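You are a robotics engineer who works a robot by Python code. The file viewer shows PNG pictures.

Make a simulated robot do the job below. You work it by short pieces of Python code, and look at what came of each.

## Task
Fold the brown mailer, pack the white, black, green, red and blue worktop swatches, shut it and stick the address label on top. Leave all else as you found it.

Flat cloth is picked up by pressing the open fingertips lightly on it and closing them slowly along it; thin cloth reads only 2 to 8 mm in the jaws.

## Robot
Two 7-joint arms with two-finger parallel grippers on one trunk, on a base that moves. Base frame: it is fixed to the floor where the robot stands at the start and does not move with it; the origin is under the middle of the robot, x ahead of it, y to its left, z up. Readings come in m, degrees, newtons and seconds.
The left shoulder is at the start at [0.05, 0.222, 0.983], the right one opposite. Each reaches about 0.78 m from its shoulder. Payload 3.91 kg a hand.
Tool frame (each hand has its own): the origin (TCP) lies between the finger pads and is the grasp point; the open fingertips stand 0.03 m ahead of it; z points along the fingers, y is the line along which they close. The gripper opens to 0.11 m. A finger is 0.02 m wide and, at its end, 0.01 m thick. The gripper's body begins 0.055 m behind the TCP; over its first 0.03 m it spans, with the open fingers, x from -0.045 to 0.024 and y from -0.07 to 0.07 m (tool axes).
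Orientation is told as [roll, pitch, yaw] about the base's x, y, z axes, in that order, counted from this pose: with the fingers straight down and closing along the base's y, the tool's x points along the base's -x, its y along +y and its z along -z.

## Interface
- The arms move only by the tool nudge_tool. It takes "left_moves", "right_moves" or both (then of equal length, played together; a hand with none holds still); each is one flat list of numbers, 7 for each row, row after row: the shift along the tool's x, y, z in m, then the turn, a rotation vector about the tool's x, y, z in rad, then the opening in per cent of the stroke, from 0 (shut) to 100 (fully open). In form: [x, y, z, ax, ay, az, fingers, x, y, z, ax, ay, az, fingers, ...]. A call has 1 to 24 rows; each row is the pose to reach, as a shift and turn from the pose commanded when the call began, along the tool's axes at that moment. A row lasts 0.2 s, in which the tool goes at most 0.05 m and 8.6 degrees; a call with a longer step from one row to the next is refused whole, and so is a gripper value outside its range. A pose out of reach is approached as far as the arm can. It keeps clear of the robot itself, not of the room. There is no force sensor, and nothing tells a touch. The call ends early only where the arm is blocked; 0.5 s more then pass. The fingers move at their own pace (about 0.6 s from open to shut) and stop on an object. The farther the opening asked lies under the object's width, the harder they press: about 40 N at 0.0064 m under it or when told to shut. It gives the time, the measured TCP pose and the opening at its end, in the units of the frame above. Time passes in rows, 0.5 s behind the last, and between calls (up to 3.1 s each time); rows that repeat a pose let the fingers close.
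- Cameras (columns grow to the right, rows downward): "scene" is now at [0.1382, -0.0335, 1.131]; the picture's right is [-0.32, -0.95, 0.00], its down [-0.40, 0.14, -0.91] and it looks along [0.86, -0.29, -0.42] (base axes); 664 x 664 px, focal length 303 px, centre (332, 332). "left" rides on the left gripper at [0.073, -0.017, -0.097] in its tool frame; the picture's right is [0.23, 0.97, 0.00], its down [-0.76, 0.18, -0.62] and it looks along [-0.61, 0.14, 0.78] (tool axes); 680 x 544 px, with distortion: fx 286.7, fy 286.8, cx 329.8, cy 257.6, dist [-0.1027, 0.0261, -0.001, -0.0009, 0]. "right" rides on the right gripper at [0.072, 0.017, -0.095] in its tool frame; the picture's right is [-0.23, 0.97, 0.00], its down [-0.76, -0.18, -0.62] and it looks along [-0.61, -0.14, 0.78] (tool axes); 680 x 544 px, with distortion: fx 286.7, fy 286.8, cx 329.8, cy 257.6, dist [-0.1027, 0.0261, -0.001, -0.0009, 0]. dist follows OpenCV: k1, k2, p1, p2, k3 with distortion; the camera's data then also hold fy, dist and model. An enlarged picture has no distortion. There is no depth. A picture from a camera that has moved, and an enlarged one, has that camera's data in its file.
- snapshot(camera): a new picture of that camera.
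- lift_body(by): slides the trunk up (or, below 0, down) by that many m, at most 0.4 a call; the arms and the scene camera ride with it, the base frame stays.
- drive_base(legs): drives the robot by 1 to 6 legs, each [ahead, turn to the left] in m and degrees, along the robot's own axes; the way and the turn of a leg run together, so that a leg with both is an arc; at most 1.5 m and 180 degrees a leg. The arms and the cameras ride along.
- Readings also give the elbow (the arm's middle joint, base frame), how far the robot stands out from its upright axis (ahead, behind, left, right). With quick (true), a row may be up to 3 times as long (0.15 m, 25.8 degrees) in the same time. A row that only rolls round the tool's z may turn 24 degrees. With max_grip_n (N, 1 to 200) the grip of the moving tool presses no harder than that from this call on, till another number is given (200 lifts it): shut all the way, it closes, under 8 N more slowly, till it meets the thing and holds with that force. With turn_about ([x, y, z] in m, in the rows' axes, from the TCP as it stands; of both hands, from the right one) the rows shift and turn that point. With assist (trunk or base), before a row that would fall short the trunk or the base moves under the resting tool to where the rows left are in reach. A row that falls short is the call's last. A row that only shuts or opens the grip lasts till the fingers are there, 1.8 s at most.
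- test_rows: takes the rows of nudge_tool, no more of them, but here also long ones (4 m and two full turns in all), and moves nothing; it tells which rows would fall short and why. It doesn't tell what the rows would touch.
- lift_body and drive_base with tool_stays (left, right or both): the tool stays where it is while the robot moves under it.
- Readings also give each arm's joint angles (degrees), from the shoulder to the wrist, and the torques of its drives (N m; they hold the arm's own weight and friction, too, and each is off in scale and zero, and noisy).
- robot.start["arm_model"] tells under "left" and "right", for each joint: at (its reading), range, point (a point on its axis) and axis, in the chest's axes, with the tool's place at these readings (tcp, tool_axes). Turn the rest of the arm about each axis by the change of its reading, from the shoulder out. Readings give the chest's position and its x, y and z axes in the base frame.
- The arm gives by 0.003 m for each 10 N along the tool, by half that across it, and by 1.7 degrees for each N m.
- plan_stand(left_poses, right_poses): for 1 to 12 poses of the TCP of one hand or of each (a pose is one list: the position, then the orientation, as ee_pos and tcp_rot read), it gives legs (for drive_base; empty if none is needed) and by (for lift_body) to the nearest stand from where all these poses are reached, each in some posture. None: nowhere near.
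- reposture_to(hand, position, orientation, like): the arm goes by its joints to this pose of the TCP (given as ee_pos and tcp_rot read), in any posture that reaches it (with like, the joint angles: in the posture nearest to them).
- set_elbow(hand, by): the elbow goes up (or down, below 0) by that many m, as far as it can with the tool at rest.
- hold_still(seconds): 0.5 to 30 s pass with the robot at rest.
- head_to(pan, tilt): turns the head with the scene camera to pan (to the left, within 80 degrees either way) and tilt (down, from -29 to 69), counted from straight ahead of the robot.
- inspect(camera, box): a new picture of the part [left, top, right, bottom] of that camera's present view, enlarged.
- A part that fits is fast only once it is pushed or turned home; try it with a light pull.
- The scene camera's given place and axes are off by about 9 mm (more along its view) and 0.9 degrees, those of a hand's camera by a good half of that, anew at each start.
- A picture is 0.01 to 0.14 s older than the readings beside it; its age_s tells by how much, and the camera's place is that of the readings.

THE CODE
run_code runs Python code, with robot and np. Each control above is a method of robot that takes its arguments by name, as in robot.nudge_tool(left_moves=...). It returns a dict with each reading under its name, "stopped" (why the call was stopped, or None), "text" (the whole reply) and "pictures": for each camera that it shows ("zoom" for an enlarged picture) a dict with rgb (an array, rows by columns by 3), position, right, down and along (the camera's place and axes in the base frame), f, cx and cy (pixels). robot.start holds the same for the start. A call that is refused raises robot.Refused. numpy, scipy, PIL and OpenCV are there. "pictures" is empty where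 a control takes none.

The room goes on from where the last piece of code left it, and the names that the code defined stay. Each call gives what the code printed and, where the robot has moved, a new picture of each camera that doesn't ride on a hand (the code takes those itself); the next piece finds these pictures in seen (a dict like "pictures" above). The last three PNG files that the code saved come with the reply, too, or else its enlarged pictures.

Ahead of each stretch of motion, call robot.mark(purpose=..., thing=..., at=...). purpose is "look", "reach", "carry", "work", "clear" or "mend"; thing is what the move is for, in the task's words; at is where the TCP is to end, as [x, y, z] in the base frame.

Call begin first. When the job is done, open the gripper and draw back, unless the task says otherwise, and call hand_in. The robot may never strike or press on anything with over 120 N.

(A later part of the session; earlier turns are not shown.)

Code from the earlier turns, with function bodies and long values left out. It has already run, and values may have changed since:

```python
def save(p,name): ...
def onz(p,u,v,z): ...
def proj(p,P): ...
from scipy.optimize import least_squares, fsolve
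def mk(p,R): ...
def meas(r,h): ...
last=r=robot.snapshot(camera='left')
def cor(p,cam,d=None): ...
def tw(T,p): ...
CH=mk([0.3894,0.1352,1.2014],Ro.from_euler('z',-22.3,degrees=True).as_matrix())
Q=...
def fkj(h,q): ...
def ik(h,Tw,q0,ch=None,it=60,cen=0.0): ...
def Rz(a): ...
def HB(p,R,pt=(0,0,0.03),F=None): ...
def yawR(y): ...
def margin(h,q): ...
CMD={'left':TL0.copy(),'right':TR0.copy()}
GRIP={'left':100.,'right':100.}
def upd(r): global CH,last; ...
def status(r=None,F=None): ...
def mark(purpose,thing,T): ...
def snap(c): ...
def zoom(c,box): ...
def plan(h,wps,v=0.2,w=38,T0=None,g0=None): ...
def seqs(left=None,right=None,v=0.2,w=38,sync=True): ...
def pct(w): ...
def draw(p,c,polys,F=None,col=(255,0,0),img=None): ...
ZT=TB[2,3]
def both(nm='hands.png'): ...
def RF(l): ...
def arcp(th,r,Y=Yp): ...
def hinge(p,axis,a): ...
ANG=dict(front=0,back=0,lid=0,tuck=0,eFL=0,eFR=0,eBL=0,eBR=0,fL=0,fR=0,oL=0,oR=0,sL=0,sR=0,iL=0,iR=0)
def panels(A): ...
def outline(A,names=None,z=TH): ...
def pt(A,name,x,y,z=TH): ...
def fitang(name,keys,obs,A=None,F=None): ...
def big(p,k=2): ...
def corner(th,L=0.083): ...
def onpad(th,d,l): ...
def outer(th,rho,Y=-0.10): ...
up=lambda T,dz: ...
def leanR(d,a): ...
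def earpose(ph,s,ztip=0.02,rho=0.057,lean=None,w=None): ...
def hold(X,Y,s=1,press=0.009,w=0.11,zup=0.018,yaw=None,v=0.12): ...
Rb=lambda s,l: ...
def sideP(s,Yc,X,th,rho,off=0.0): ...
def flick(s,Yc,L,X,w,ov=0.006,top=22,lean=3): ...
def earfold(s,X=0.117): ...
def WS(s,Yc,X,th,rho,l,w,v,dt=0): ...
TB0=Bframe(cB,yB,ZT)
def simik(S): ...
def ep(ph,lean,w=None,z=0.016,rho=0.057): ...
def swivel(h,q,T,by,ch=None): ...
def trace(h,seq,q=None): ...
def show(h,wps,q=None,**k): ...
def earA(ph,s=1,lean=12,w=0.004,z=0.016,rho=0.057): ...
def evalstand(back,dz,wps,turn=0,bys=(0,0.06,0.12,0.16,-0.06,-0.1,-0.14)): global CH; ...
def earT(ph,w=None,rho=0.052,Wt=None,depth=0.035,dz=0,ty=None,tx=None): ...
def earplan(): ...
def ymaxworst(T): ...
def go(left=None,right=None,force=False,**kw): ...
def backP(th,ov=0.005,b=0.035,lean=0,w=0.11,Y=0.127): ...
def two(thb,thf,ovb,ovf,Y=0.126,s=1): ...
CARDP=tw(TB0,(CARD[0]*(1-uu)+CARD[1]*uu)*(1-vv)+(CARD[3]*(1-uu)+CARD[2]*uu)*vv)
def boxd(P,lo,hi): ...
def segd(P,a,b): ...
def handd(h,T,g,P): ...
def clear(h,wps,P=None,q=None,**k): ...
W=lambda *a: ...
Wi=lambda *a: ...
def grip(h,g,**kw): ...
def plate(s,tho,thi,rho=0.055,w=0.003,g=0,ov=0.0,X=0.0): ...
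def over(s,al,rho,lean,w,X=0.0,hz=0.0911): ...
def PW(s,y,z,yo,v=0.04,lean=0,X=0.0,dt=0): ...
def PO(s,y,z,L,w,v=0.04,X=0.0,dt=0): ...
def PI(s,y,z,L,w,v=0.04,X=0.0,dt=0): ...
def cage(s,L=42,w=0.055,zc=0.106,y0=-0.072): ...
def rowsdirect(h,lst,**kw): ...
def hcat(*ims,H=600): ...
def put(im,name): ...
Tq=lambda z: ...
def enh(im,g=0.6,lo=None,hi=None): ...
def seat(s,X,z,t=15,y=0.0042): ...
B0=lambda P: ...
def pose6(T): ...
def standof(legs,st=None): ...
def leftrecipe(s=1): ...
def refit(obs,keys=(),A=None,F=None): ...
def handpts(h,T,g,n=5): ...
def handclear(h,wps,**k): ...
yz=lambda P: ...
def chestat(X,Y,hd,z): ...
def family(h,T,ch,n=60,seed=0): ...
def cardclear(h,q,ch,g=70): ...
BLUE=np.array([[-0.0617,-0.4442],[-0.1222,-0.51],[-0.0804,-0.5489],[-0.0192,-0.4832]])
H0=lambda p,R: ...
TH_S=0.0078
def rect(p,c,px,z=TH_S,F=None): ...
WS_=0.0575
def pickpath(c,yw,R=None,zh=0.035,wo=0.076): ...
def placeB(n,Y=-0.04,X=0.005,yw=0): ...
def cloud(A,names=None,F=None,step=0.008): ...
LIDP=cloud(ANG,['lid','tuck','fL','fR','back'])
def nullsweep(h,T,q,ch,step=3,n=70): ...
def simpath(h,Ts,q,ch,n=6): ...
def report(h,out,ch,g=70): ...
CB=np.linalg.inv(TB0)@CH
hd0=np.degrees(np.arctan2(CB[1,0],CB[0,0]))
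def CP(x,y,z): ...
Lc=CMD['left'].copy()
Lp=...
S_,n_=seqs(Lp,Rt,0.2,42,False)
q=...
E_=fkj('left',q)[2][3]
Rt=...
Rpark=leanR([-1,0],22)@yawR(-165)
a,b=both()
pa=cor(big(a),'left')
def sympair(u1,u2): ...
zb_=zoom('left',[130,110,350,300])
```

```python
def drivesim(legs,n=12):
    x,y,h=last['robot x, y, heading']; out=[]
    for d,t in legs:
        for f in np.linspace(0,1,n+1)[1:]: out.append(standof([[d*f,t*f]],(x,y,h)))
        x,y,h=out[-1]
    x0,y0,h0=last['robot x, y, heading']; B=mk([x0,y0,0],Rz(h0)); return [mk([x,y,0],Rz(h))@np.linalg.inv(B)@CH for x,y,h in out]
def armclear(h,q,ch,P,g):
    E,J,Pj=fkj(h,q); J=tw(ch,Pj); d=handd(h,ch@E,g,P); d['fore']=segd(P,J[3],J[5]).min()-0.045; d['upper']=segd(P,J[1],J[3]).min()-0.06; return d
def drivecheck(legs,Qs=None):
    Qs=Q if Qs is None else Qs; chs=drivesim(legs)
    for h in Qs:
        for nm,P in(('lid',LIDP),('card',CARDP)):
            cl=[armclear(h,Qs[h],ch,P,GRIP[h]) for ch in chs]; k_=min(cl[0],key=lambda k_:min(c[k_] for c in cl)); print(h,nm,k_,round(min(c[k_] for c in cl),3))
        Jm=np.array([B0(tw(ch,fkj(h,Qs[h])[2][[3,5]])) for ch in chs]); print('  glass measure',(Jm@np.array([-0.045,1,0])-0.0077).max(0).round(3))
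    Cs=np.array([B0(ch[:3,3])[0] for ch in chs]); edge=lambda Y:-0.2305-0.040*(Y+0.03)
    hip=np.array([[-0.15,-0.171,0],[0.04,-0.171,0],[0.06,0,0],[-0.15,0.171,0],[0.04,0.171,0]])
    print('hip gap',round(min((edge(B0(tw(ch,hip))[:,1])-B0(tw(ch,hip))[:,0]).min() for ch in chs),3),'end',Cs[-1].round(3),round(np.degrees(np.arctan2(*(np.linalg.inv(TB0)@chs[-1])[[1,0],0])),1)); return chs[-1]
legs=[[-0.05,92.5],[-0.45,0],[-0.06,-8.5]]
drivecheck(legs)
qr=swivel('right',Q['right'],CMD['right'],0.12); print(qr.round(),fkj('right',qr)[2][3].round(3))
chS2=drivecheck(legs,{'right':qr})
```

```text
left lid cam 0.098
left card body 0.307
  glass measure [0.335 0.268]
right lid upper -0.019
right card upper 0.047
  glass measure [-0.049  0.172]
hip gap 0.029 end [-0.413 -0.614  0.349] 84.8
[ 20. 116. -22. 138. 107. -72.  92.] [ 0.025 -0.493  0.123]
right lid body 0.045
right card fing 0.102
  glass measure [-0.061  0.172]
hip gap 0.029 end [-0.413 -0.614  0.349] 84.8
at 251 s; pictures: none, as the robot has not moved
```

```python
legs=[[-0.05,93.8],[-0.45,0],[-0.06,-9.5]]
chS2=drivecheck(legs,{'right':qr})
def tiltR(yw,t): a=np.radians(yw); return leanR([np.cos(a),np.sin(a)],t)@yawR(yw)
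def rep2(h,out,ch,g=70):
    Qs=np.array([q for q,e in out]); s_=''
    for nm,P in(('card',CARDP),('lid',LIDP)):
        cl=[armclear(h,q,ch,P,g) for q in Qs]; k_=min(cl[0],key=lambda k_:min(c[k_] for c in cl)); s_+=' %s %s %.3f'%(nm,k_,min(c[k_] for c in cl))
    print(' err %.4f'%max(e for q,e in out),'margin %.0f'%min(margin(h,q) for q in Qs),s_,'end',Qs[-1].round().astype(int),'elbow',B0(tw(ch,fkj(h,Qs[-1])[2][3]))[0].round(2)); return Qs[-1]
ch=chS2; T0_=ch@fkj('right',qr)[0]; print(B0(T0_[:3,3]))
for tau in (15,22):
    Rg=tiltR(-79,tau); print('tau',tau)
    q=rep2('right',simpath('right',[T0_,H0([0.03,-0.50,0.29],tiltR(-10,10)),H0([0.17,-0.60,0.31],tiltR(-50,tau)),H0([0.31,-0.68,0.29],Rg),H0([0.34,-0.69,0.15],Rg)],qr,ch),ch)
    Tm=H0([0.34,-0.69,0.15],Rg)
    for by in(0.05,0.1,0.15,0.2):
        q2=swivel('right',q,Tm,by,ch=ch); print(' by',by,q2.round()); q3=rep2('right',simpath('right',[Tm,H0([0.342,-0.69,0.003],Rg)],q2,ch),ch)
```

```text
right lid body 0.045
right card fing 0.093
  glass measure [-0.05   0.179]
hip gap 0.015 end [-0.402 -0.613  0.349] 85.1
[[-0.0355 -0.3844  0.2   ]]
tau 15
 err 0.0002 margin 0  card fing 0.033 lid body 0.166 end [ 66 125 -88  68  96 -83 108] elbow [ 0.07 -0.74  0.41]
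 by 0.05 [ 43. 125. -89.  68. 116. -70. 104.]
 err 0.0000 margin 24  card fore 0.009 lid upper 0.382 end [  54  109 -116   60  121  -52  105] elbow [ 0.1  -0.68  0.39]
 by 0.1 [  3. 125. -92.  68. 161. -54.  84.]
 err 0.0000 margin 4  card fore 0.021 lid upper 0.352 end [  2 105 -93  60 160 -42  88] elbow [ 0.12 -0.61  0.41]
 by 0.15 [  3. 125. -92.  68. 161. -54.  84.]
 err 0.0000 margin 4  card fore 0.021 lid upper 0.352 end [  2 105 -93  60 160 -42  88] elbow [ 0.12 -0.61  0.41]
 by 0.2 [  3. 125. -92.  68. 161. -54.  84.]
 err 0.0000 margin 4  card fore 0.021 lid upper 0.352 end [  2 105 -93  60 160 -42  88] elbow [ 0.12 -0.61  0.41]
tau 22
 err 0.0002 margin 0  card fing 0.032 lid body 0.166 end [ 61 123 -88  71  92 -83 113] elbow [ 0.07 -0.73  0.42]
 by 0.05 [ 36. 124. -87.  71. 112. -69. 110.]
 err 0.0000 margin 25  card fore 0.008 lid upper 0.373 end [  42  106 -108   62  117  -52  113] elbow [ 0.11 -0.66  0.39]
 by 0.1 [ -2. 125. -87.  71. 152. -53.  93.]
 err 0.0000 margin 13  card fore 0.017 lid upper 0.344 end [ -7 105 -83  62 147 -42 100] elbow [ 0.12 -0.6   0.41]
 by 0.15 [ -2. 125. -87.  71. 152. -53.  93.]
 err 0.0000 margin 13  card fore 0.017 lid upper 0.344 end [ -7 105 -83  62 147 -42 100] elbow [ 0.12 -0.6   0.41]
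 by 0.2 [ -2. 125. -87.  71. 152. -53.  93.]
 err 0.0000 margin 13  card fore 0.017 lid upper 0.344 end [ -7 105 -83  62 147 -42 100] elbow [ 0.12 -0.6   0.41]
at 251 s; pictures: none, as the robot has not moved
```

```python
def basepose(r): x,y,h=r['robot x, y, heading']; return mk([x,y,0],Rz(h))
def drive(legs):
    B1=basepose(last); r=robot.drive_base(legs=[[float(a),float(b)] for a,b in legs]); D=basepose(r)@np.linalg.inv(B1)
    for h in CMD: CMD[h]=D@CMD[h]
    upd(r); C=np.linalg.inv(TB0)@basepose(r); print('stand',C[:2,3].round(4),round(np.degrees(np.arctan2(C[1,0],C[0,0])),1),r['stopped']); status(); return r
def elbow(h,by):
    r=robot.set_elbow(hand=h,by=float(by)); upd(r); print([l for l in r['text'].split('\n') if not l.startswith(('left_','right_','chest','trunk','robot x','stands','head'))]); status(); return r
mark('reach','green worktop swatch',chS2@np.linalg.inv(CH)@CMD['right'])
r=elbow('right',0.12)
chS2=drivecheck(legs)
```

```text
['time_s: 252.9']
t 252.9 stopped None chest z 1.1983
  left tip [-0.1181 -0.0851  0.2399] err mm [ 1.6  2.7 -0.1] deg [-0.2  0.2 -0. ] w 0.0301 q [100   4 -83  94 123 -97 -72] elbow [-0.06  0.2   0.4 ]
  right tip [-0.13   -0.371   0.1733] err mm [0.6 2.  3.3] deg [-0.6 -0.  -0.2] w 0.0762 q [ 19 116 -20 138 107 -73  93] elbow [-0.36 -0.52  0.47]
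left lid cam 0.098
left card body 0.308
  glass measure [0.336 0.269]
right lid body 0.046
right card fing 0.096
  glass measure [-0.047  0.18 ]
hip gap 0.015 end [-0.402 -0.613  0.348] 85.1
at 253 s; pictures: scene
```

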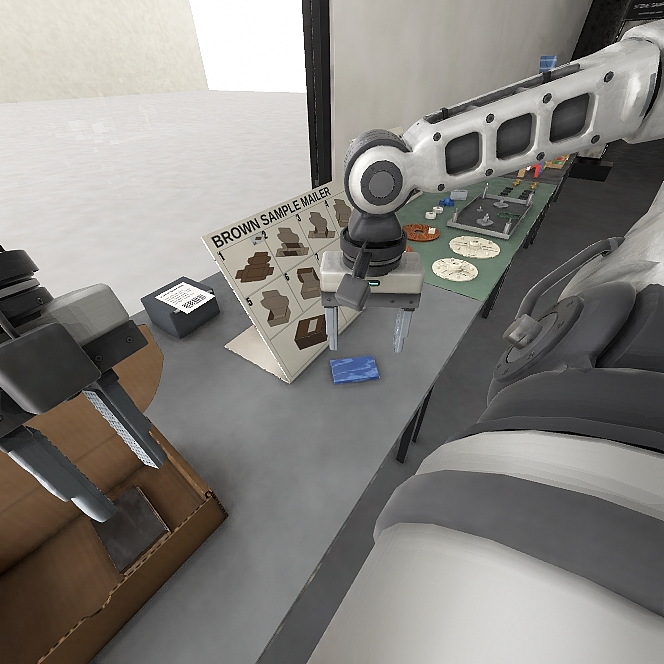

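```python
r=drive([[-0.05,93.0]])
C=np.linalg.inv(TB0)@basepose(last); X0,Y0,h0=C[0,3],C[1,3],np.degrees(np.arctan2(C[1,0],C[0,0]))
def endof(legs): return np.array(standof(legs,(X0,Y0,h0)))
so=least_squares(lambda v:(endof([[v[0],v[1]],[-0.08,v[2]]])-[-0.402,-0.613,85])*[100,100,0.1],[-0.43,0.1,-9]); legs=[[so.x[0],so.x[1]],[-0.08,so.x[2]]]; print(np.round(legs,3))
chS2=drivecheck(legs)
```

```text
stand [-0.4339 -0.1082] 95.3 None
t 257.3 stopped None chest z 1.1984
  left tip [-0.3919  0.2164  0.2405] err mm [-3.  -2.7  0.5] deg [-0.2 -0.2  0.1] w 0.0301 q [100   5 -83  94 123 -97 -72] elbow [-0.68  0.25  0.4 ]
  right tip [-0.1064  0.226   0.1718] err mm [-2.6 -5.1  1.8] deg [-0.1 -0.5 -0.1] w 0.0762 q [ 20 115 -20 138 107 -74  93] elbow [0.06 0.01 0.47]
[[-0.426 -1.813]
 [-0.08  -8.525]]
left lid body 0.356
left card fing 0.378
  glass measure [0.199 0.229]
right lid upper 0.094
right card fing 0.096
  glass measure [-0.083  0.143]
hip gap 0.016 end [-0.403 -0.614  0.349] 85.1
at 257 s; pictures: scene
```

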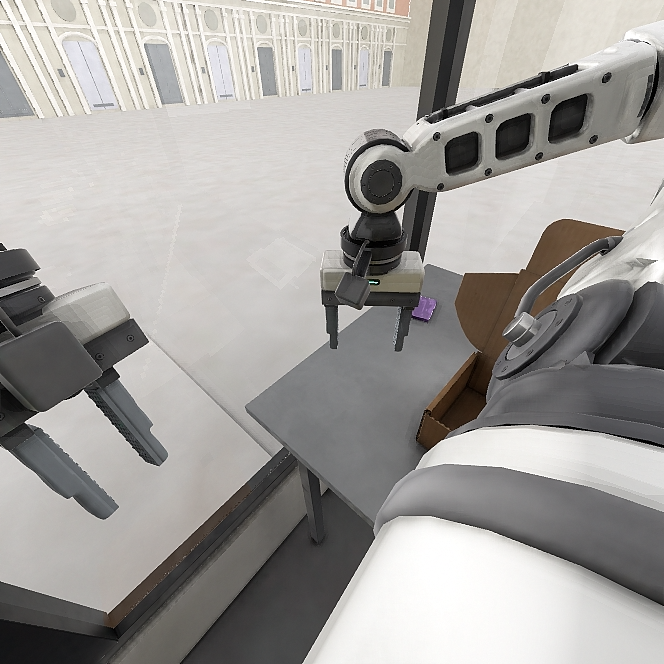

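```python
legs=[[-0.426,-2.0],[-0.08,-8.2]]
r=drive(legs)
a,b=both()
```

```text
stand [-0.4002 -0.618 ] 85.4 None
t 260.9 stopped None chest z 1.1975
  left tip [-0.3095 -0.3047  0.2404] err mm [-2.3 -3.9  0.4] deg [-0.2 -0.2  0.1] w 0.0301 q [100   4 -83  94 123 -97 -72] elbow [-0.59 -0.21  0.4 ]
  right tip [-0.0273 -0.3433  0.1712] err mm [-3.1 -5.3  1.2] deg [-0.2 -0.5 -0.2] w 0.0762 q [ 19 115 -20 138 107 -74  93] elbow [ 0.1  -0.58  0.47]
at 261 s; pictures: scene, hands.png
```

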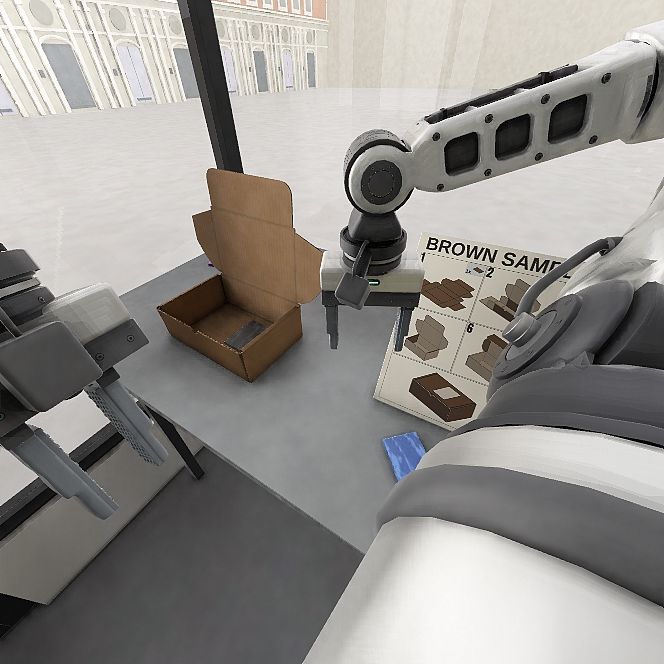

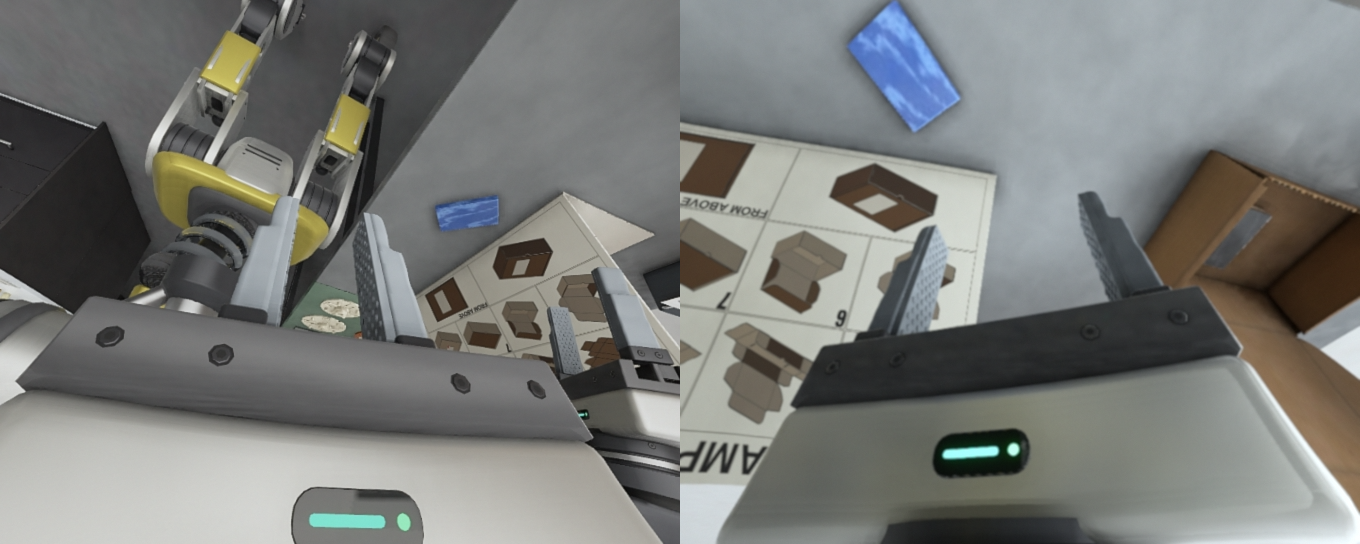

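```python
for h in CMD: CMD[h]=meas(last,h)
sc=snap('scene')
card=[(0.007,-0.391,0),(0.16,-0.381,0.266),(0.187,-0.80,0.265),(0.047,-0.817,0),(0.007,-0.391,0)]
bl=[list(p_)+[TH_S] for p_ in list(BLUE)+[BLUE[0]]]
im=draw(big(sc),'scene',[card,bl],F=TB0); im=draw(big(sc),'scene',outline(ANG,['lid','tuck','fR','fL','oR','front'],0.0015),img=im)
im2=draw(big(b),'right',[card,bl],F=TB0); im2=draw(big(b),'right',outline(ANG,['oR','front'],0.0015),img=im2)
put(im[300:1000,280:1200],'z.png'); put(im2,'z2.png')
ch=CH; tau=15; Rg=tiltR(-79,tau)
Tpath=[H0([0.04,-0.42,0.25],tiltR(10,8)),H0([0.12,-0.47,0.305],tiltR(-15,tau)),H0([0.24,-0.58,0.305],tiltR(-52,tau)),H0([0.325,-0.675,0.26],Rg),H0([0.34,-0.69,0.15],Rg)]
o=simpath('right',[CMD['right']]+Tpath,Q['right'],ch); q=rep2('right',o,ch)
for q_,e in o[::3]: print(q_.round(),B0(tw(ch,fkj('right',q_)[2][3]))[0].round(2))
```

```text
err 0.0000 margin 1  card fing 0.037 lid fing 0.143 end [ 47 125 -89  69 112 -72 106] elbow [ 0.07 -0.72  0.45]
[ 24. 119. -23. 138. 109. -74.  93.] [ 0.09 -0.65  0.48]
[ 33. 128. -29. 135. 114. -76.  91.] [ 0.06 -0.69  0.51]
[ 38. 135. -31. 131. 117. -79.  92.] [ 0.03 -0.72  0.52]
[ 39. 141. -34. 126. 117. -83.  95.] [ 0.01 -0.73  0.53]
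[ 40. 145. -40. 118. 116. -85.  97.] [-0.   -0.74  0.54]
[ 40. 146. -51. 107. 114. -86. 100.] [-0.01 -0.74  0.54]
[ 39. 143. -60.  93. 114. -86. 102.] [ 0.01 -0.74  0.53]
[ 39. 138. -68.  80. 114. -85. 104.] [ 0.03 -0.73  0.52]
[ 41. 132. -75.  69. 114. -84. 105.] [ 0.05 -0.72  0.49]
[ 44. 128. -83.  70. 112. -77. 106.] [ 0.06 -0.72  0.47]
at 261 s; pictures: z.png, z2.png
```

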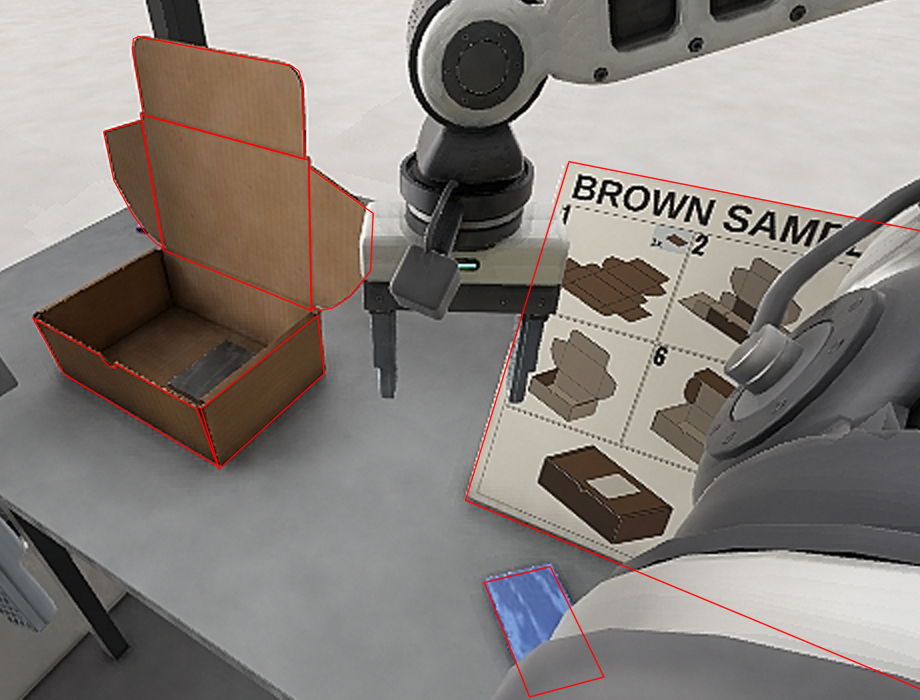

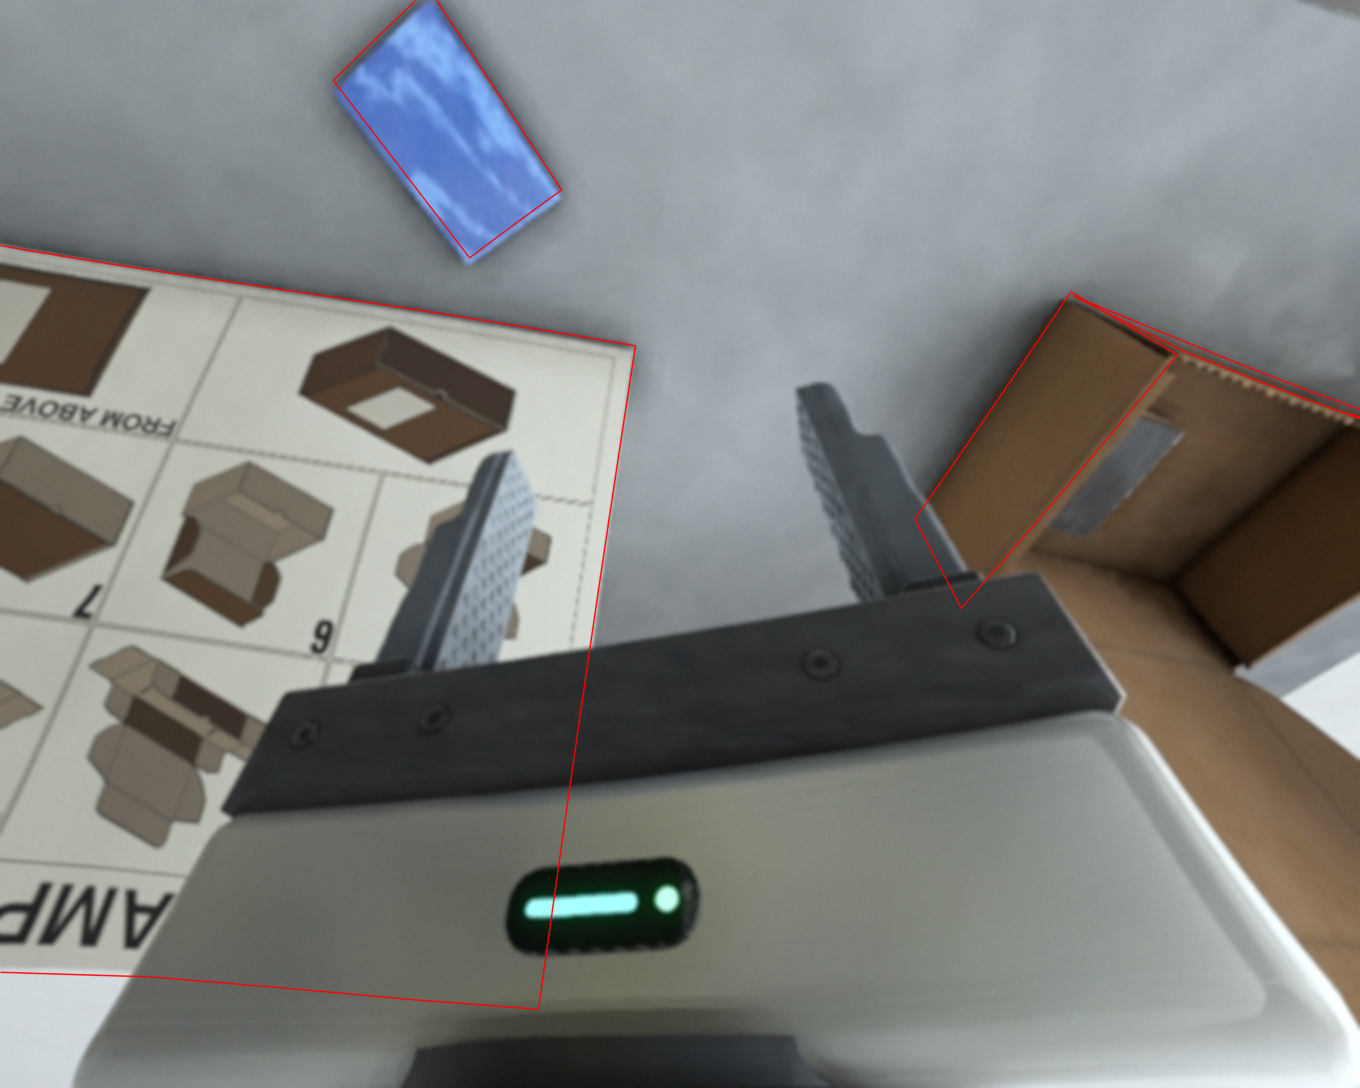

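```python
def tryp(Ts,q=None,T0=None,v=False):
    o=simpath('right',[CMD['right'] if T0 is None else T0]+Ts,Q['right'] if q is None else q,CH); q=rep2('right',o,CH)
    if v:
        for q_,e in o[::3]: print('   ',q_.round(),B0(tw(CH,fkj('right',q_)[2][3]))[0].round(2))
    return q
Thov=H0([0.338,-0.685,0.13],Rg)
PA=[H0([0.07,-0.33,0.235],tiltR(15,8)),H0([0.165,-0.345,0.295],tiltR(-5,tau)),H0([0.26,-0.45,0.27],tiltR(-38,tau)),H0([0.32,-0.60,0.19],tiltR(-68,tau)),Thov]
qh=tryp(PA,v=True)
Tgr=H0([0.342,-0.69,0.003],Rg)
for by in(0,0.03,0.06,0.1):
    q2=swivel('right',qh,Thov,by); print(by,q2.round()); q3=tryp([Tgr],q2,Thov)
```

```text
err 0.0000 margin 9  card fing 0.018 lid fing 0.053 end [ 45 124 -91  70 114 -68 107] elbow [ 0.07 -0.71  0.45]
    [ 20. 116. -20. 135. 108. -75.  92.] [ 0.09 -0.63  0.47]
    [ 17. 118. -16. 124. 109. -79.  90.] [ 0.09 -0.63  0.48]
    [ 14. 119. -12. 113. 108. -83.  90.] [ 0.08 -0.62  0.49]
    [ 15. 122. -14. 106. 108. -86.  91.] [ 0.08 -0.63  0.5 ]
    [ 17. 124. -18.  99. 108. -88.  94.] [ 0.07 -0.64  0.51]
    [ 23. 126. -31.  94. 107. -87.  99.] [ 0.07 -0.66  0.51]
    [ 28. 127. -45.  88. 108. -85. 104.] [ 0.07 -0.67  0.5 ]
    [ 34. 128. -62.  85. 109. -79. 108.] [ 0.06 -0.69  0.49]
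    [ 38. 127. -75.  78. 111. -75. 109.] [ 0.07 -0.7   0.48]
    [ 42. 125. -84.  74. 113. -71. 108.] [ 0.07 -0.71  0.47]
0 [ 45. 124. -91.  70. 114. -68. 107.]
 err 0.0000 margin 25  card fore 0.009 lid upper 0.386 end [  54  110 -115   61  120  -53  106] elbow [ 0.11 -0.68  0.39]
0.03 [ 25. 124. -91.  70. 133. -59. 100.]
 err 0.0000 margin 26  card fore 0.017 lid upper 0.374 end [  31  107 -106   61  138  -46   99] elbow [ 0.11 -0.65  0.4 ]
0.06 [  1. 124. -90.  70. 160. -52.  86.]
 err 0.0000 margin 4  card fore 0.021 lid upper 0.355 end [  1 105 -92  61 160 -42  89] elbow [ 0.12 -0.61  0.41]
0.1 [  1. 124. -90.  70. 160. -52.  86.]
 err 0.0000 margin 4  card fore 0.021 lid upper 0.355 end [  1 105 -92  61 160 -42  89] elbow [ 0.12 -0.61  0.41]
at 261 s; pictures: none, as the robot has not moved
```

```python
PA=[H0([0.06,-0.32,0.245],tiltR(15,8)),H0([0.16,-0.335,0.305],tiltR(-5,tau)),H0([0.26,-0.44,0.285],tiltR(-38,tau)),H0([0.32,-0.60,0.19],tiltR(-68,tau)),Thov]
qh=tryp(PA)
mark('reach','green worktop swatch',Thov)
r=go(right=[(T,None,0.2) for T in PA],w=42)
a,b=both(); print(B0(tw(meas(last,'right'),[0,0,.03])),B0(last['right_elbow']))
```

```text
err 0.0000 margin 9  card fing 0.030 lid fing 0.057 end [ 46 124 -91  70 113 -69 107] elbow [ 0.07 -0.72  0.45]
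t 265.1 stopped None chest z 1.198
  left tip [-0.3097 -0.3045  0.2401] err mm [-0.2  0.2 -0.3] deg [-0.1 -0.   0.1] w 0.0301 q [100   5 -83  94 123 -96 -72] elbow [-0.59 -0.22  0.41]
  right tip [ 0.3495 -0.6382  0.1323] err mm [1.5 1.8 2.3] deg [-0.1  0.1  0.3] w 0.0762 q [ 46 124 -90  70 113 -69 107] elbow [ 0.09 -0.67  0.46]
[[ 0.3395 -0.6832  0.1323]] [[ 0.0755 -0.7132  0.4551]]
at 265 s; pictures: scene, hands.png
```

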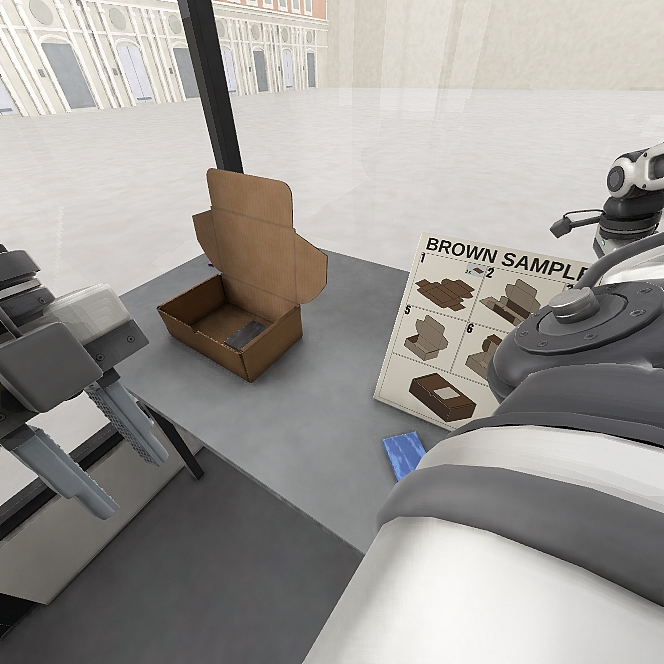

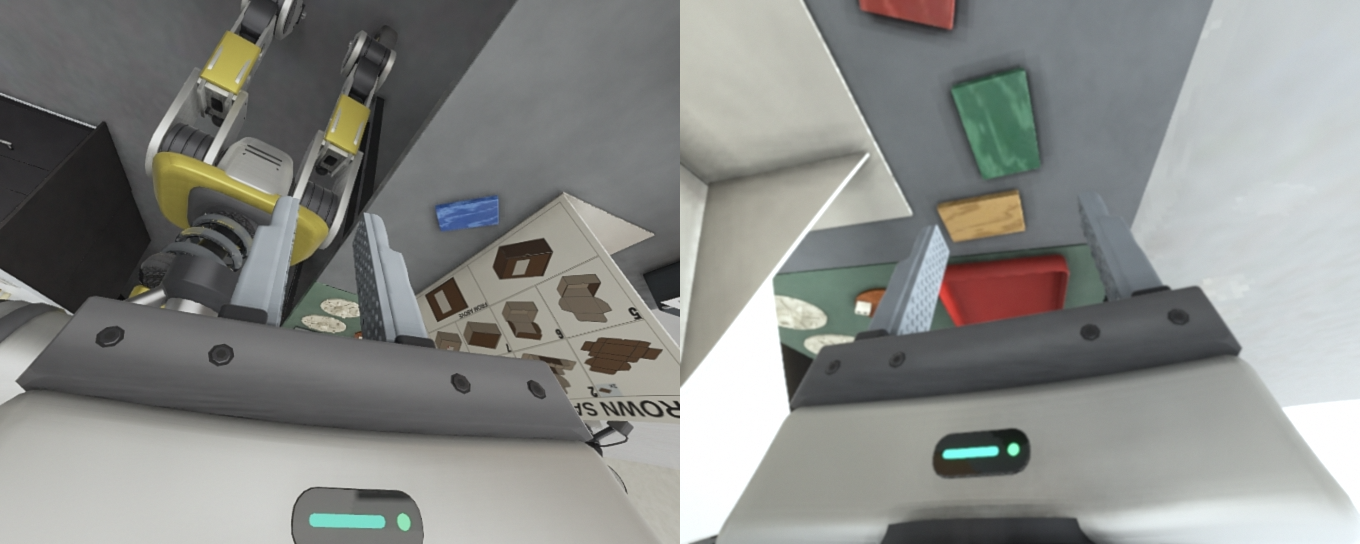

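```python
zg=zoom('right',[240,55,395,180]); save(zg,'zg.png')
G2=rect(b,'right',[(951-680,91),(1025-680,71),(1041-680,169),(986-680,179)])
r=elbow('right',0.045)
q3=tryp([Tgr],Q['right'],CMD['right'],v=True)
```

```text
centre [ 0.3403 -0.6984] long axis -78.6 sides [0.0584 0.0918 0.0553 0.089 ]
['time_s: 266.7']
t 266.7 stopped None chest z 1.1972
  left tip [-0.3094 -0.3049  0.2403] err mm [ 0.1 -0.2 -0.1] deg [0. 0. 0.] w 0.0301 q [100   4 -83  94 123 -97 -72] elbow [-0.59 -0.22  0.4 ]
  right tip [ 0.3496 -0.6387  0.132 ] err mm [1.6 1.3 2. ] deg [-0.2 -0.   0.3] w 0.0762 q [ 13 124 -90  70 146 -55  94] elbow [ 0.09 -0.6   0.49]
 err 0.0000 margin 15  card fore 0.020 lid upper 0.365 end [ 16 106 -99  61 149 -44  94] elbow [ 0.11 -0.63  0.41]
    [ 13. 121. -92.  69. 146. -52.  94.] [ 0.09 -0.64  0.48]
    [ 15. 112. -96.  65. 147. -47.  95.] [ 0.1  -0.64  0.44]
at 267 s; pictures: scene, zg.png
```

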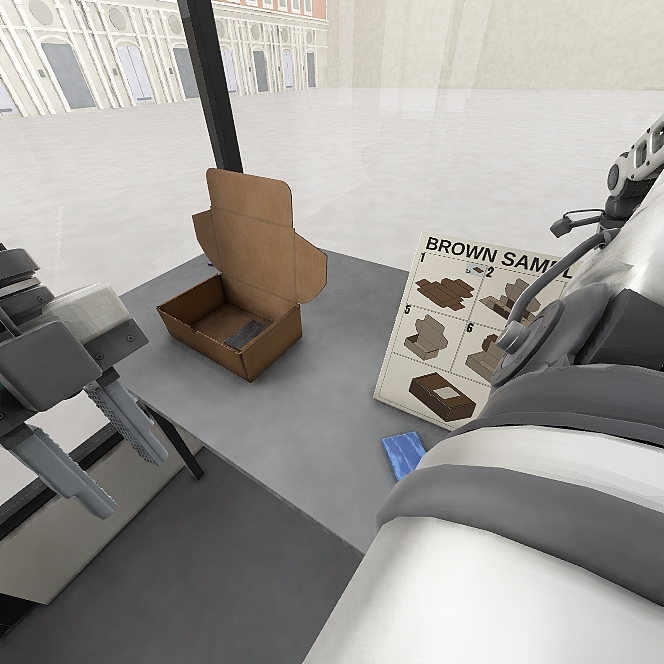

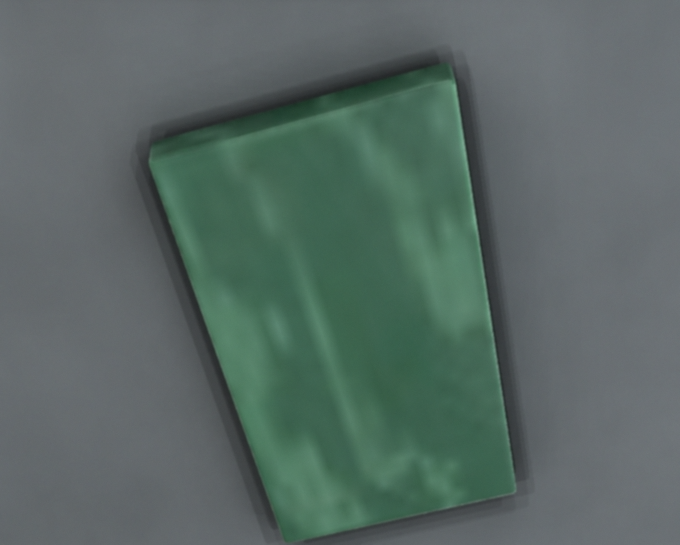

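```python
cg,ywg=rect(zg,'right',[(149,161),(456,79),(516,492),(286,544)])
Rg=tiltR(ywg,tau); ax=np.array([np.cos(np.radians(ywg)),np.sin(np.radians(ywg))])
pg=cg+ax*0.003-np.array([0.0016,0.0013])   # static offset of the arm
def now_clear(): d=armclear('right',Q['right'],CH,CARDP,GRIP['right']); print({k_:round(float(v),3) for k_,v in d.items()},B0(last['right_elbow']).round(3)); return d
mark('reach','green worktop swatch',H0([*pg,0.003],Rg))
r=go(right=[(H0([*pg,0.04],Rg),None,0.12)]); now_clear()
Tgr=H0([*pg,0.0015],Rg); o=simpath('right',[CMD['right'],Tgr],Q['right'],CH); rep2('right',o,CH)
assert armclear('right',o[-1][0],CH,CARDP,70)['fore']>0.014
r=go(right=[(H0([*pg,0.010],Rg),None,0.06),(Tgr,None,0.03),(Tgr,pct(WS_-0.0055),0.03,0.4)]); now_clear()
a,b=both()
```

```text
centre [ 0.3396 -0.6979] long axis -79.7 sides [0.0578 0.0895 0.0575 0.09  ]
t 268.0 stopped None chest z 1.1972
  left tip [-0.3094 -0.3047  0.2402] err mm [ 0.  -0.  -0.2] deg [-0.1  0.1 -0. ] w 0.0301 q [100   4 -83  94 123 -97 -72] elbow [-0.59 -0.22  0.4 ]
  right tip [ 0.3486 -0.6568  0.0398] err mm [ 0.1  0.3 -0.2] deg [-0.   0.1 -0. ] w 0.0762 q [  24  112 -102   65  142  -48   97] elbow [ 0.11 -0.6   0.43]
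{'fing': 0.158, 'body': 0.107, 'cam': 0.145, 'wrist': 0.102, 'fore': 0.04, 'upper': 0.123} [[ 0.101 -0.649  0.435]]
 err 0.0001 margin 20  card fore 0.017 lid upper 0.373 end [  26  107 -107   61  144  -44   96] elbow [ 0.11 -0.64  0.41]
t 270.0 stopped None chest z 1.1972
  left tip [-0.3095 -0.3048  0.2402] err mm [-0.  -0.1 -0.2] deg [-0.1  0.1 -0. ] w 0.0301 q [100   4 -83  94 123 -97 -72] elbow [-0.59 -0.22  0.4 ]
  right tip [ 0.3489 -0.6567  0.003 ] err mm [0.4 0.4 1.5] deg [-0.   0.1 -0. ] w 0.0575 q [  26  107 -107   62  144  -44   96] elbow [ 0.12 -0.6   0.41]
{'fing': 0.185, 'body': 0.124, 'cam': 0.161, 'wrist': 0.109, 'fore': 0.017, 'upper': 0.095} [[ 0.112 -0.645  0.407]]
at 270 s; pictures: scene, hands.png
```

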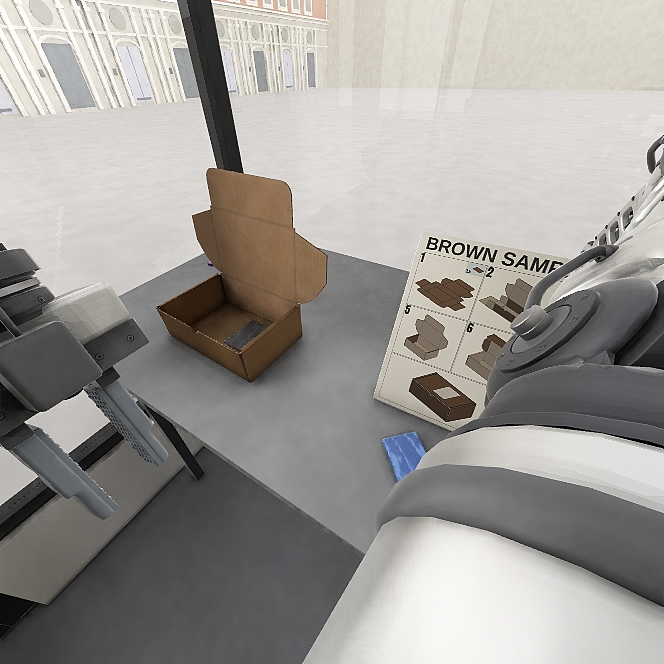

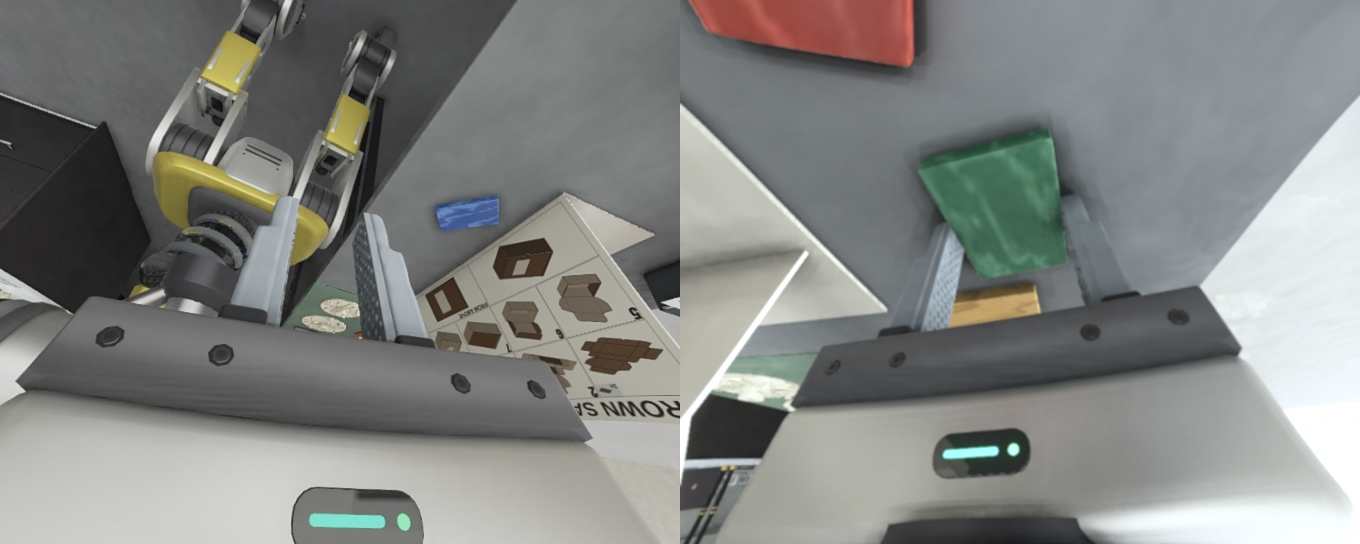

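```python
Rbx=tiltR(0,tau)
def placeT(n,X=0.006,Y=-0.04):
    z=0.003+n*TH_S+0.0028
    return [(HB([X,Y,0.108],Rbx),None,0.15),(HB([X,Y,z+0.014],Rbx),None,0.13),(HB([X,Y,z-0.001],Rbx),None,0.03)]
Up=[H0([*pg,0.03],Rg),H0([0.335,-0.68,0.13],Rg)]
PB=[H0([0.32,-0.60,0.19],tiltR(-68,tau)),H0([0.265,-0.44,0.29],tiltR(-38,tau)),H0([0.17,-0.33,0.315],tiltR(-10,tau)),H0([0.03,-0.27,0.27],Rbx),H0([-0.02,-0.14,0.15],Rbx)]
Pl=placeT(2)
q1=tryp(Up)
for by in(0,-0.04,-0.08):
    q2=swivel('right',q1,Up[-1],by); print(by,q2.round()); qq=tryp(PB+[w[0] for w in Pl],q2,Up[-1],v=(by==0))
```

```text
err 0.0000 margin 20  card fore 0.019 lid upper 0.374 end [ 19 124 -90  71 139 -57  99] elbow [ 0.08 -0.66  0.49]
0 [ 19. 124. -90.  71. 139. -57.  99.]
 err 0.0461 margin 0  card fing 0.040 lid body 0.055 end [-66 147  26  79 110 -47 117] elbow [-0.   -0.36  0.43]
    [ 18. 126. -87.  72. 137. -57.  99.] [ 0.07 -0.65  0.5 ]
    [ 14. 130. -78.  77. 135. -60. 100.] [ 0.06 -0.65  0.52]
    [ 11. 134. -68.  81. 133. -63.  98.] [ 0.05 -0.63  0.54]
    [  7. 139. -53.  85. 132. -68.  94.] [ 0.03 -0.62  0.56]
    [  3. 142. -40.  86. 132. -72.  89.] [ 0.02 -0.6   0.58]
    [  1. 145. -30.  91. 132. -72.  86.] [ 0.   -0.59  0.59]
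    [ -2. 147. -20.  96. 133. -70.  85.] [-0.01 -0.57  0.59]
    [ -5. 147.  -9. 105. 129. -68.  96.] [-0.01 -0.56  0.59]
    [-17. 147.   4. 106. 126. -66. 106.] [-0.01 -0.51  0.58]
    [-37. 147.  17.  95. 120. -64. 113.] [-0.01 -0.43  0.54]
    [-55. 147.  31.  82. 113. -68. 115.] [-0.   -0.38  0.48]
    [-64. 147.  38.  72. 110. -70. 113.] [-0.01 -0.36  0.45]
    [-66. 147.  36.  71. 110. -64. 112.] [-0.   -0.36  0.44]
    [-66. 147.  31.  75. 110. -56. 114.] [-0.   -0.36  0.44]
    [-66. 147.  27.  78. 110. -50. 116.] [-0.   -0.36  0.43]
    [-66. 147.  26.  79. 110. -48. 116.] [-0.   -0.36  0.43]
-0.04 [ 47. 124. -90.  71. 112. -70. 109.]
 err 0.0461 margin 0  card fing 0.040 lid body 0.055 end [-66 147  26  79 110 -47 117] elbow [-0.   -0.36  0.43]
-0.08 [ 66. 124. -91.  71.  96. -80. 112.]
 err 0.0461 margin 0  card fing 0.040 lid body 0.055 end [-66 147  26  79 110 -47 117] elbow [-0.   -0.36  0.43]
at 270 s; pictures: none, as the robot has not moved
```

```python
V1=H0([0.29,-0.50,0.27],tiltR(-50,tau))
pre=[H0([*pg,0.03],Rg),H0([0.335,-0.675,0.12],Rg),V1]
q1=tryp(pre)
PB=[H0([0.175,-0.325,0.295],tiltR(-15,tau)),H0([0.03,-0.275,0.255],Rbx),H0([-0.02,-0.14,0.15],Rbx)]
for by in(-0.12,-0.15,-0.18,-0.21):
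    q2=swivel('right',q1,V1,by); print(by,q2.round(),B0(tw(CH,fkj('right',q2)[2][3])).round(2),{k_:round(float(v),3) for k_,v in armclear('right',q2,CH,CARDP,55).items()}); qq=tryp(PB+[w[0] for w in Pl],q2,V1)
```

```text
err 0.0000 margin 8  card fore 0.019 lid cam 0.254 end [  8 139 -53  82 133 -71  94] elbow [ 0.03 -0.62  0.56]
-0.12 [  46.  118.  -46.   82.   94. -101.  106.] [[ 0.09 -0.69  0.44]] {'fing': 0.078, 'body': 0.088, 'cam': 0.112, 'wrist': 0.137, 'fore': 0.149, 'upper': 0.141}
 err 0.0461 margin 0  card fing 0.022 lid fing 0.055 end [-66 147  26  79 110 -47 117] elbow [-0.   -0.36  0.43]
-0.15 [  58.  113.  -48.   82.   86. -108.  106.] [[ 0.1  -0.69  0.41]] {'fing': 0.078, 'body': 0.088, 'cam': 0.112, 'wrist': 0.137, 'fore': 0.123, 'upper': 0.109}
 err 0.0461 margin 0  card fing 0.022 lid fing 0.055 end [-66 147  26  79 110 -47 117] elbow [-0.   -0.36  0.43]
-0.18 [  68.  110.  -52.   82.   80. -113.  106.] [[ 0.1  -0.69  0.39]] {'fing': 0.078, 'body': 0.088, 'cam': 0.111, 'wrist': 0.137, 'fore': 0.102, 'upper': 0.087}
 err 0.0461 margin 0  card fing 0.022 lid fing 0.055 end [-66 147  26  79 110 -47 117] elbow [-0.   -0.36  0.43]
-0.21 [  68.  110.  -52.   82.   80. -113.  106.] [[ 0.1  -0.69  0.39]] {'fing': 0.078, 'body': 0.088, 'cam': 0.111, 'wrist': 0.137, 'fore': 0.102, 'upper': 0.087}
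 err 0.0461 margin 0  card fing 0.022 lid fing 0.055 end [-66 147  26  79 110 -47 117] elbow [-0.   -0.36  0.43]
at 270 s; pictures: none, as the robot has not moved
```

```python
Tab=HB([-0.005,-0.045,0.135],Rbx)
qb,e=ik('right',Tab,[90,50,-95,60,90,-80,95]); print(qb.round(),e,B0(tw(CH,fkj('right',qb)[2][3])).round(2)); qend=tryp([w[0] for w in Pl],qb,Tab)
def jointpath(qa,qb,n=16,v=True):
    o=[(qa*(1-t)+qb*t,0) for t in np.linspace(0,1,n+1)]; rep2('right',o,CH,55)
    if v:
        for q_,e in o[::2]:
            T=CH@fkj('right',q_)[0]; print('   tip',B0(tw(T,[0,0,.03]))[0].round(3),'tilt %.0f'%np.degrees(np.arccos(-T[2,2])))
for V in (H0([0.30,-0.58,0.24],tiltR(-62,tau)),H0([0.27,-0.50,0.30],tiltR(-50,tau))):
    q1=tryp(pre[:2]+[V]); jointpath(q1,qb)
```

```text
[  96.   40. -100.   68.   83.  -91.  113.] 1.523949265972147e-05 [[ 0.02 -0.36  0.37]]
 err 0.0002 margin 24  card upper 0.100 lid body 0.063 end [  84   37 -103   60   79  -78  112] elbow [ 0.01 -0.35  0.32]
 err 0.0000 margin 8  card fore 0.019 lid cam 0.302 end [ 13 139 -68  83 134 -66  96] elbow [ 0.03 -0.64  0.56]
 err 0.0000 margin 8  card fore -0.041 lid wrist -0.039 end [  96   40 -100   68   83  -91  113] elbow [ 0.02 -0.36  0.37]
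   tip [ 0.3  -0.58  0.24] tilt 15
   tip [ 0.282 -0.576  0.156] tilt 11
   tip [ 0.253 -0.542  0.081] tilt 14
   tip [ 0.214 -0.484  0.025] tilt 18
   tip [ 0.171 -0.409 -0.007] tilt 20
   tip [ 0.126 -0.326 -0.012] tilt 19
   tip [ 0.08  -0.24   0.011] tilt 14
   tip [ 0.034 -0.16   0.06 ] tilt 9
   tip [-0.015 -0.09   0.135] tilt 15
 err 0.0000 margin 3  card fore 0.019 lid cam 0.264 end [  9 144 -53  85 135 -73  93] elbow [ 0.01 -0.62  0.58]
 err 0.0000 margin 3  card fore -0.039 lid wrist -0.034 end [  96   40 -100   68   83  -91  113] elbow [ 0.02 -0.36  0.37]
   tip [ 0.27 -0.5   0.3 ] tilt 15
   tip [ 0.273 -0.521  0.221] tilt 9
   tip [ 0.255 -0.508  0.141] tilt 11
   tip [ 0.223 -0.465  0.073] tilt 16
   tip [ 0.18  -0.4    0.028] tilt 19
   tip [ 0.131 -0.322  0.011] tilt 18
   tip [ 0.082 -0.24   0.024] tilt 14
   tip [ 0.034 -0.16   0.065] tilt 8
   tip [-0.015 -0.09   0.135] tilt 15
at 270 s; pictures: none, as the robot has not moved
```

```python
V1=H0([0.30,-0.49,0.15],tiltR(-50,tau))
pre=[H0([*pg,0.03],Rg),H0([0.335,-0.67,0.115],Rg),V1]
q1=tryp(pre)
PB=[H0([0.265,-0.33,0.20],tiltR(-12,tau)),H0([0.19,-0.30,0.235],tiltR(0,tau)),H0([0.03,-0.295,0.225],Rbx),H0([-0.02,-0.15,0.145],Rbx)]
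for by in(-0.12,-0.15,-0.18,-0.21):
    q2=swivel('right',q1,V1,by); print(by,q2.round(),B0(tw(CH,fkj('right',q2)[2][3])).round(2),{k_:round(float(v),3) for k_,v in armclear('right',q2,CH,CARDP,55).items()}); qq=tryp(PB+[w[0] for w in Pl],q2,V1,v=(by==-0.18))
```

```text
err 0.0000 margin 20  card fore 0.019 lid cam 0.201 end [  4 126 -55  84 123 -58 103] elbow [ 0.07 -0.61  0.51]
-0.12 [ 64. 111. -73.  84.  86. -89. 111.] [[ 0.1  -0.68  0.39]] {'fing': 0.085, 'body': 0.04, 'cam': 0.059, 'wrist': 0.065, 'fore': 0.067, 'upper': 0.087}
 err 0.0002 margin 0  card fing 0.027 lid fing 0.020 end [ 73  37 -81  60  65 -87 109] elbow [ 0.01 -0.36  0.28]
-0.15 [ 82. 109. -82.  84.  79. -95. 110.] [[ 0.11 -0.69  0.36]] {'fing': 0.085, 'body': 0.04, 'cam': 0.059, 'wrist': 0.065, 'fore': 0.052, 'upper': 0.062}
 err 0.0002 margin 0  card fing 0.027 lid fing 0.020 end [ 73  37 -81  60  65 -87 109] elbow [ 0.01 -0.36  0.28]
-0.18 [ 102.  109.  -94.   84.   71. -102.  108.] [[ 0.11 -0.69  0.33]] {'fing': 0.085, 'body': 0.04, 'cam': 0.059, 'wrist': 0.065, 'fore': 0.032, 'upper': 0.038}
 err 0.0002 margin 4  card fing 0.027 lid fing 0.020 end [ 81  37 -97  60  76 -80 111] elbow [ 0.01 -0.36  0.31]
    [ 102.  106.  -93.   85.   71. -102.  105.] [ 0.11 -0.67  0.33]
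    [ 103.   96.  -92.   84.   72. -102.   94.] [ 0.12 -0.62  0.34]
    [ 104.   89.  -90.   83.   73. -102.   86.] [ 0.12 -0.59  0.35]
    [ 105.   88.  -89.   89.   75. -106.   87.] [ 0.12 -0.58  0.36]
    [ 106.   86.  -88.   98.   78. -109.   93.] [ 0.12 -0.57  0.36]
    [ 105.   83.  -88.  111.   83. -111.  109.] [ 0.12 -0.56  0.36]
    [ 103.   74.  -90.  113.   86. -109.  122.] [ 0.11 -0.51  0.37]
    [  97.   61.  -93.  100.   82. -101.  123.] [ 0.09 -0.45  0.37]
    [ 93.  50. -94.  85.  79. -96. 120.] [ 0.05 -0.4   0.36]
    [ 91.  44. -95.  73.  79. -93. 115.] [ 0.04 -0.38  0.35]
    [ 89.  40. -96.  64.  78. -89. 111.] [ 0.02 -0.36  0.34]
    [ 85.  39. -97.  63.  77. -85. 111.] [ 0.01 -0.36  0.32]
    [ 82.  38. -97.  61.  76. -82. 111.] [ 0.01 -0.36  0.31]
    [ 81.  37. -97.  60.  76. -81. 111.] [ 0.01 -0.36  0.31]
-0.21 [ 121.  110. -105.   84.   63. -108.  106.] [[ 0.1  -0.68  0.3 ]] {'fing': 0.085, 'body': 0.04, 'cam': 0.059, 'wrist': 0.065, 'fore': 0.013, 'upper': 0.022}
 err 0.0001 margin 6  card fore 0.019 lid fing 0.020 end [  88   36 -112   60   86  -74  112] elbow [ 0.   -0.35  0.33]
at 270 s; pictures: none, as the robot has not moved
```

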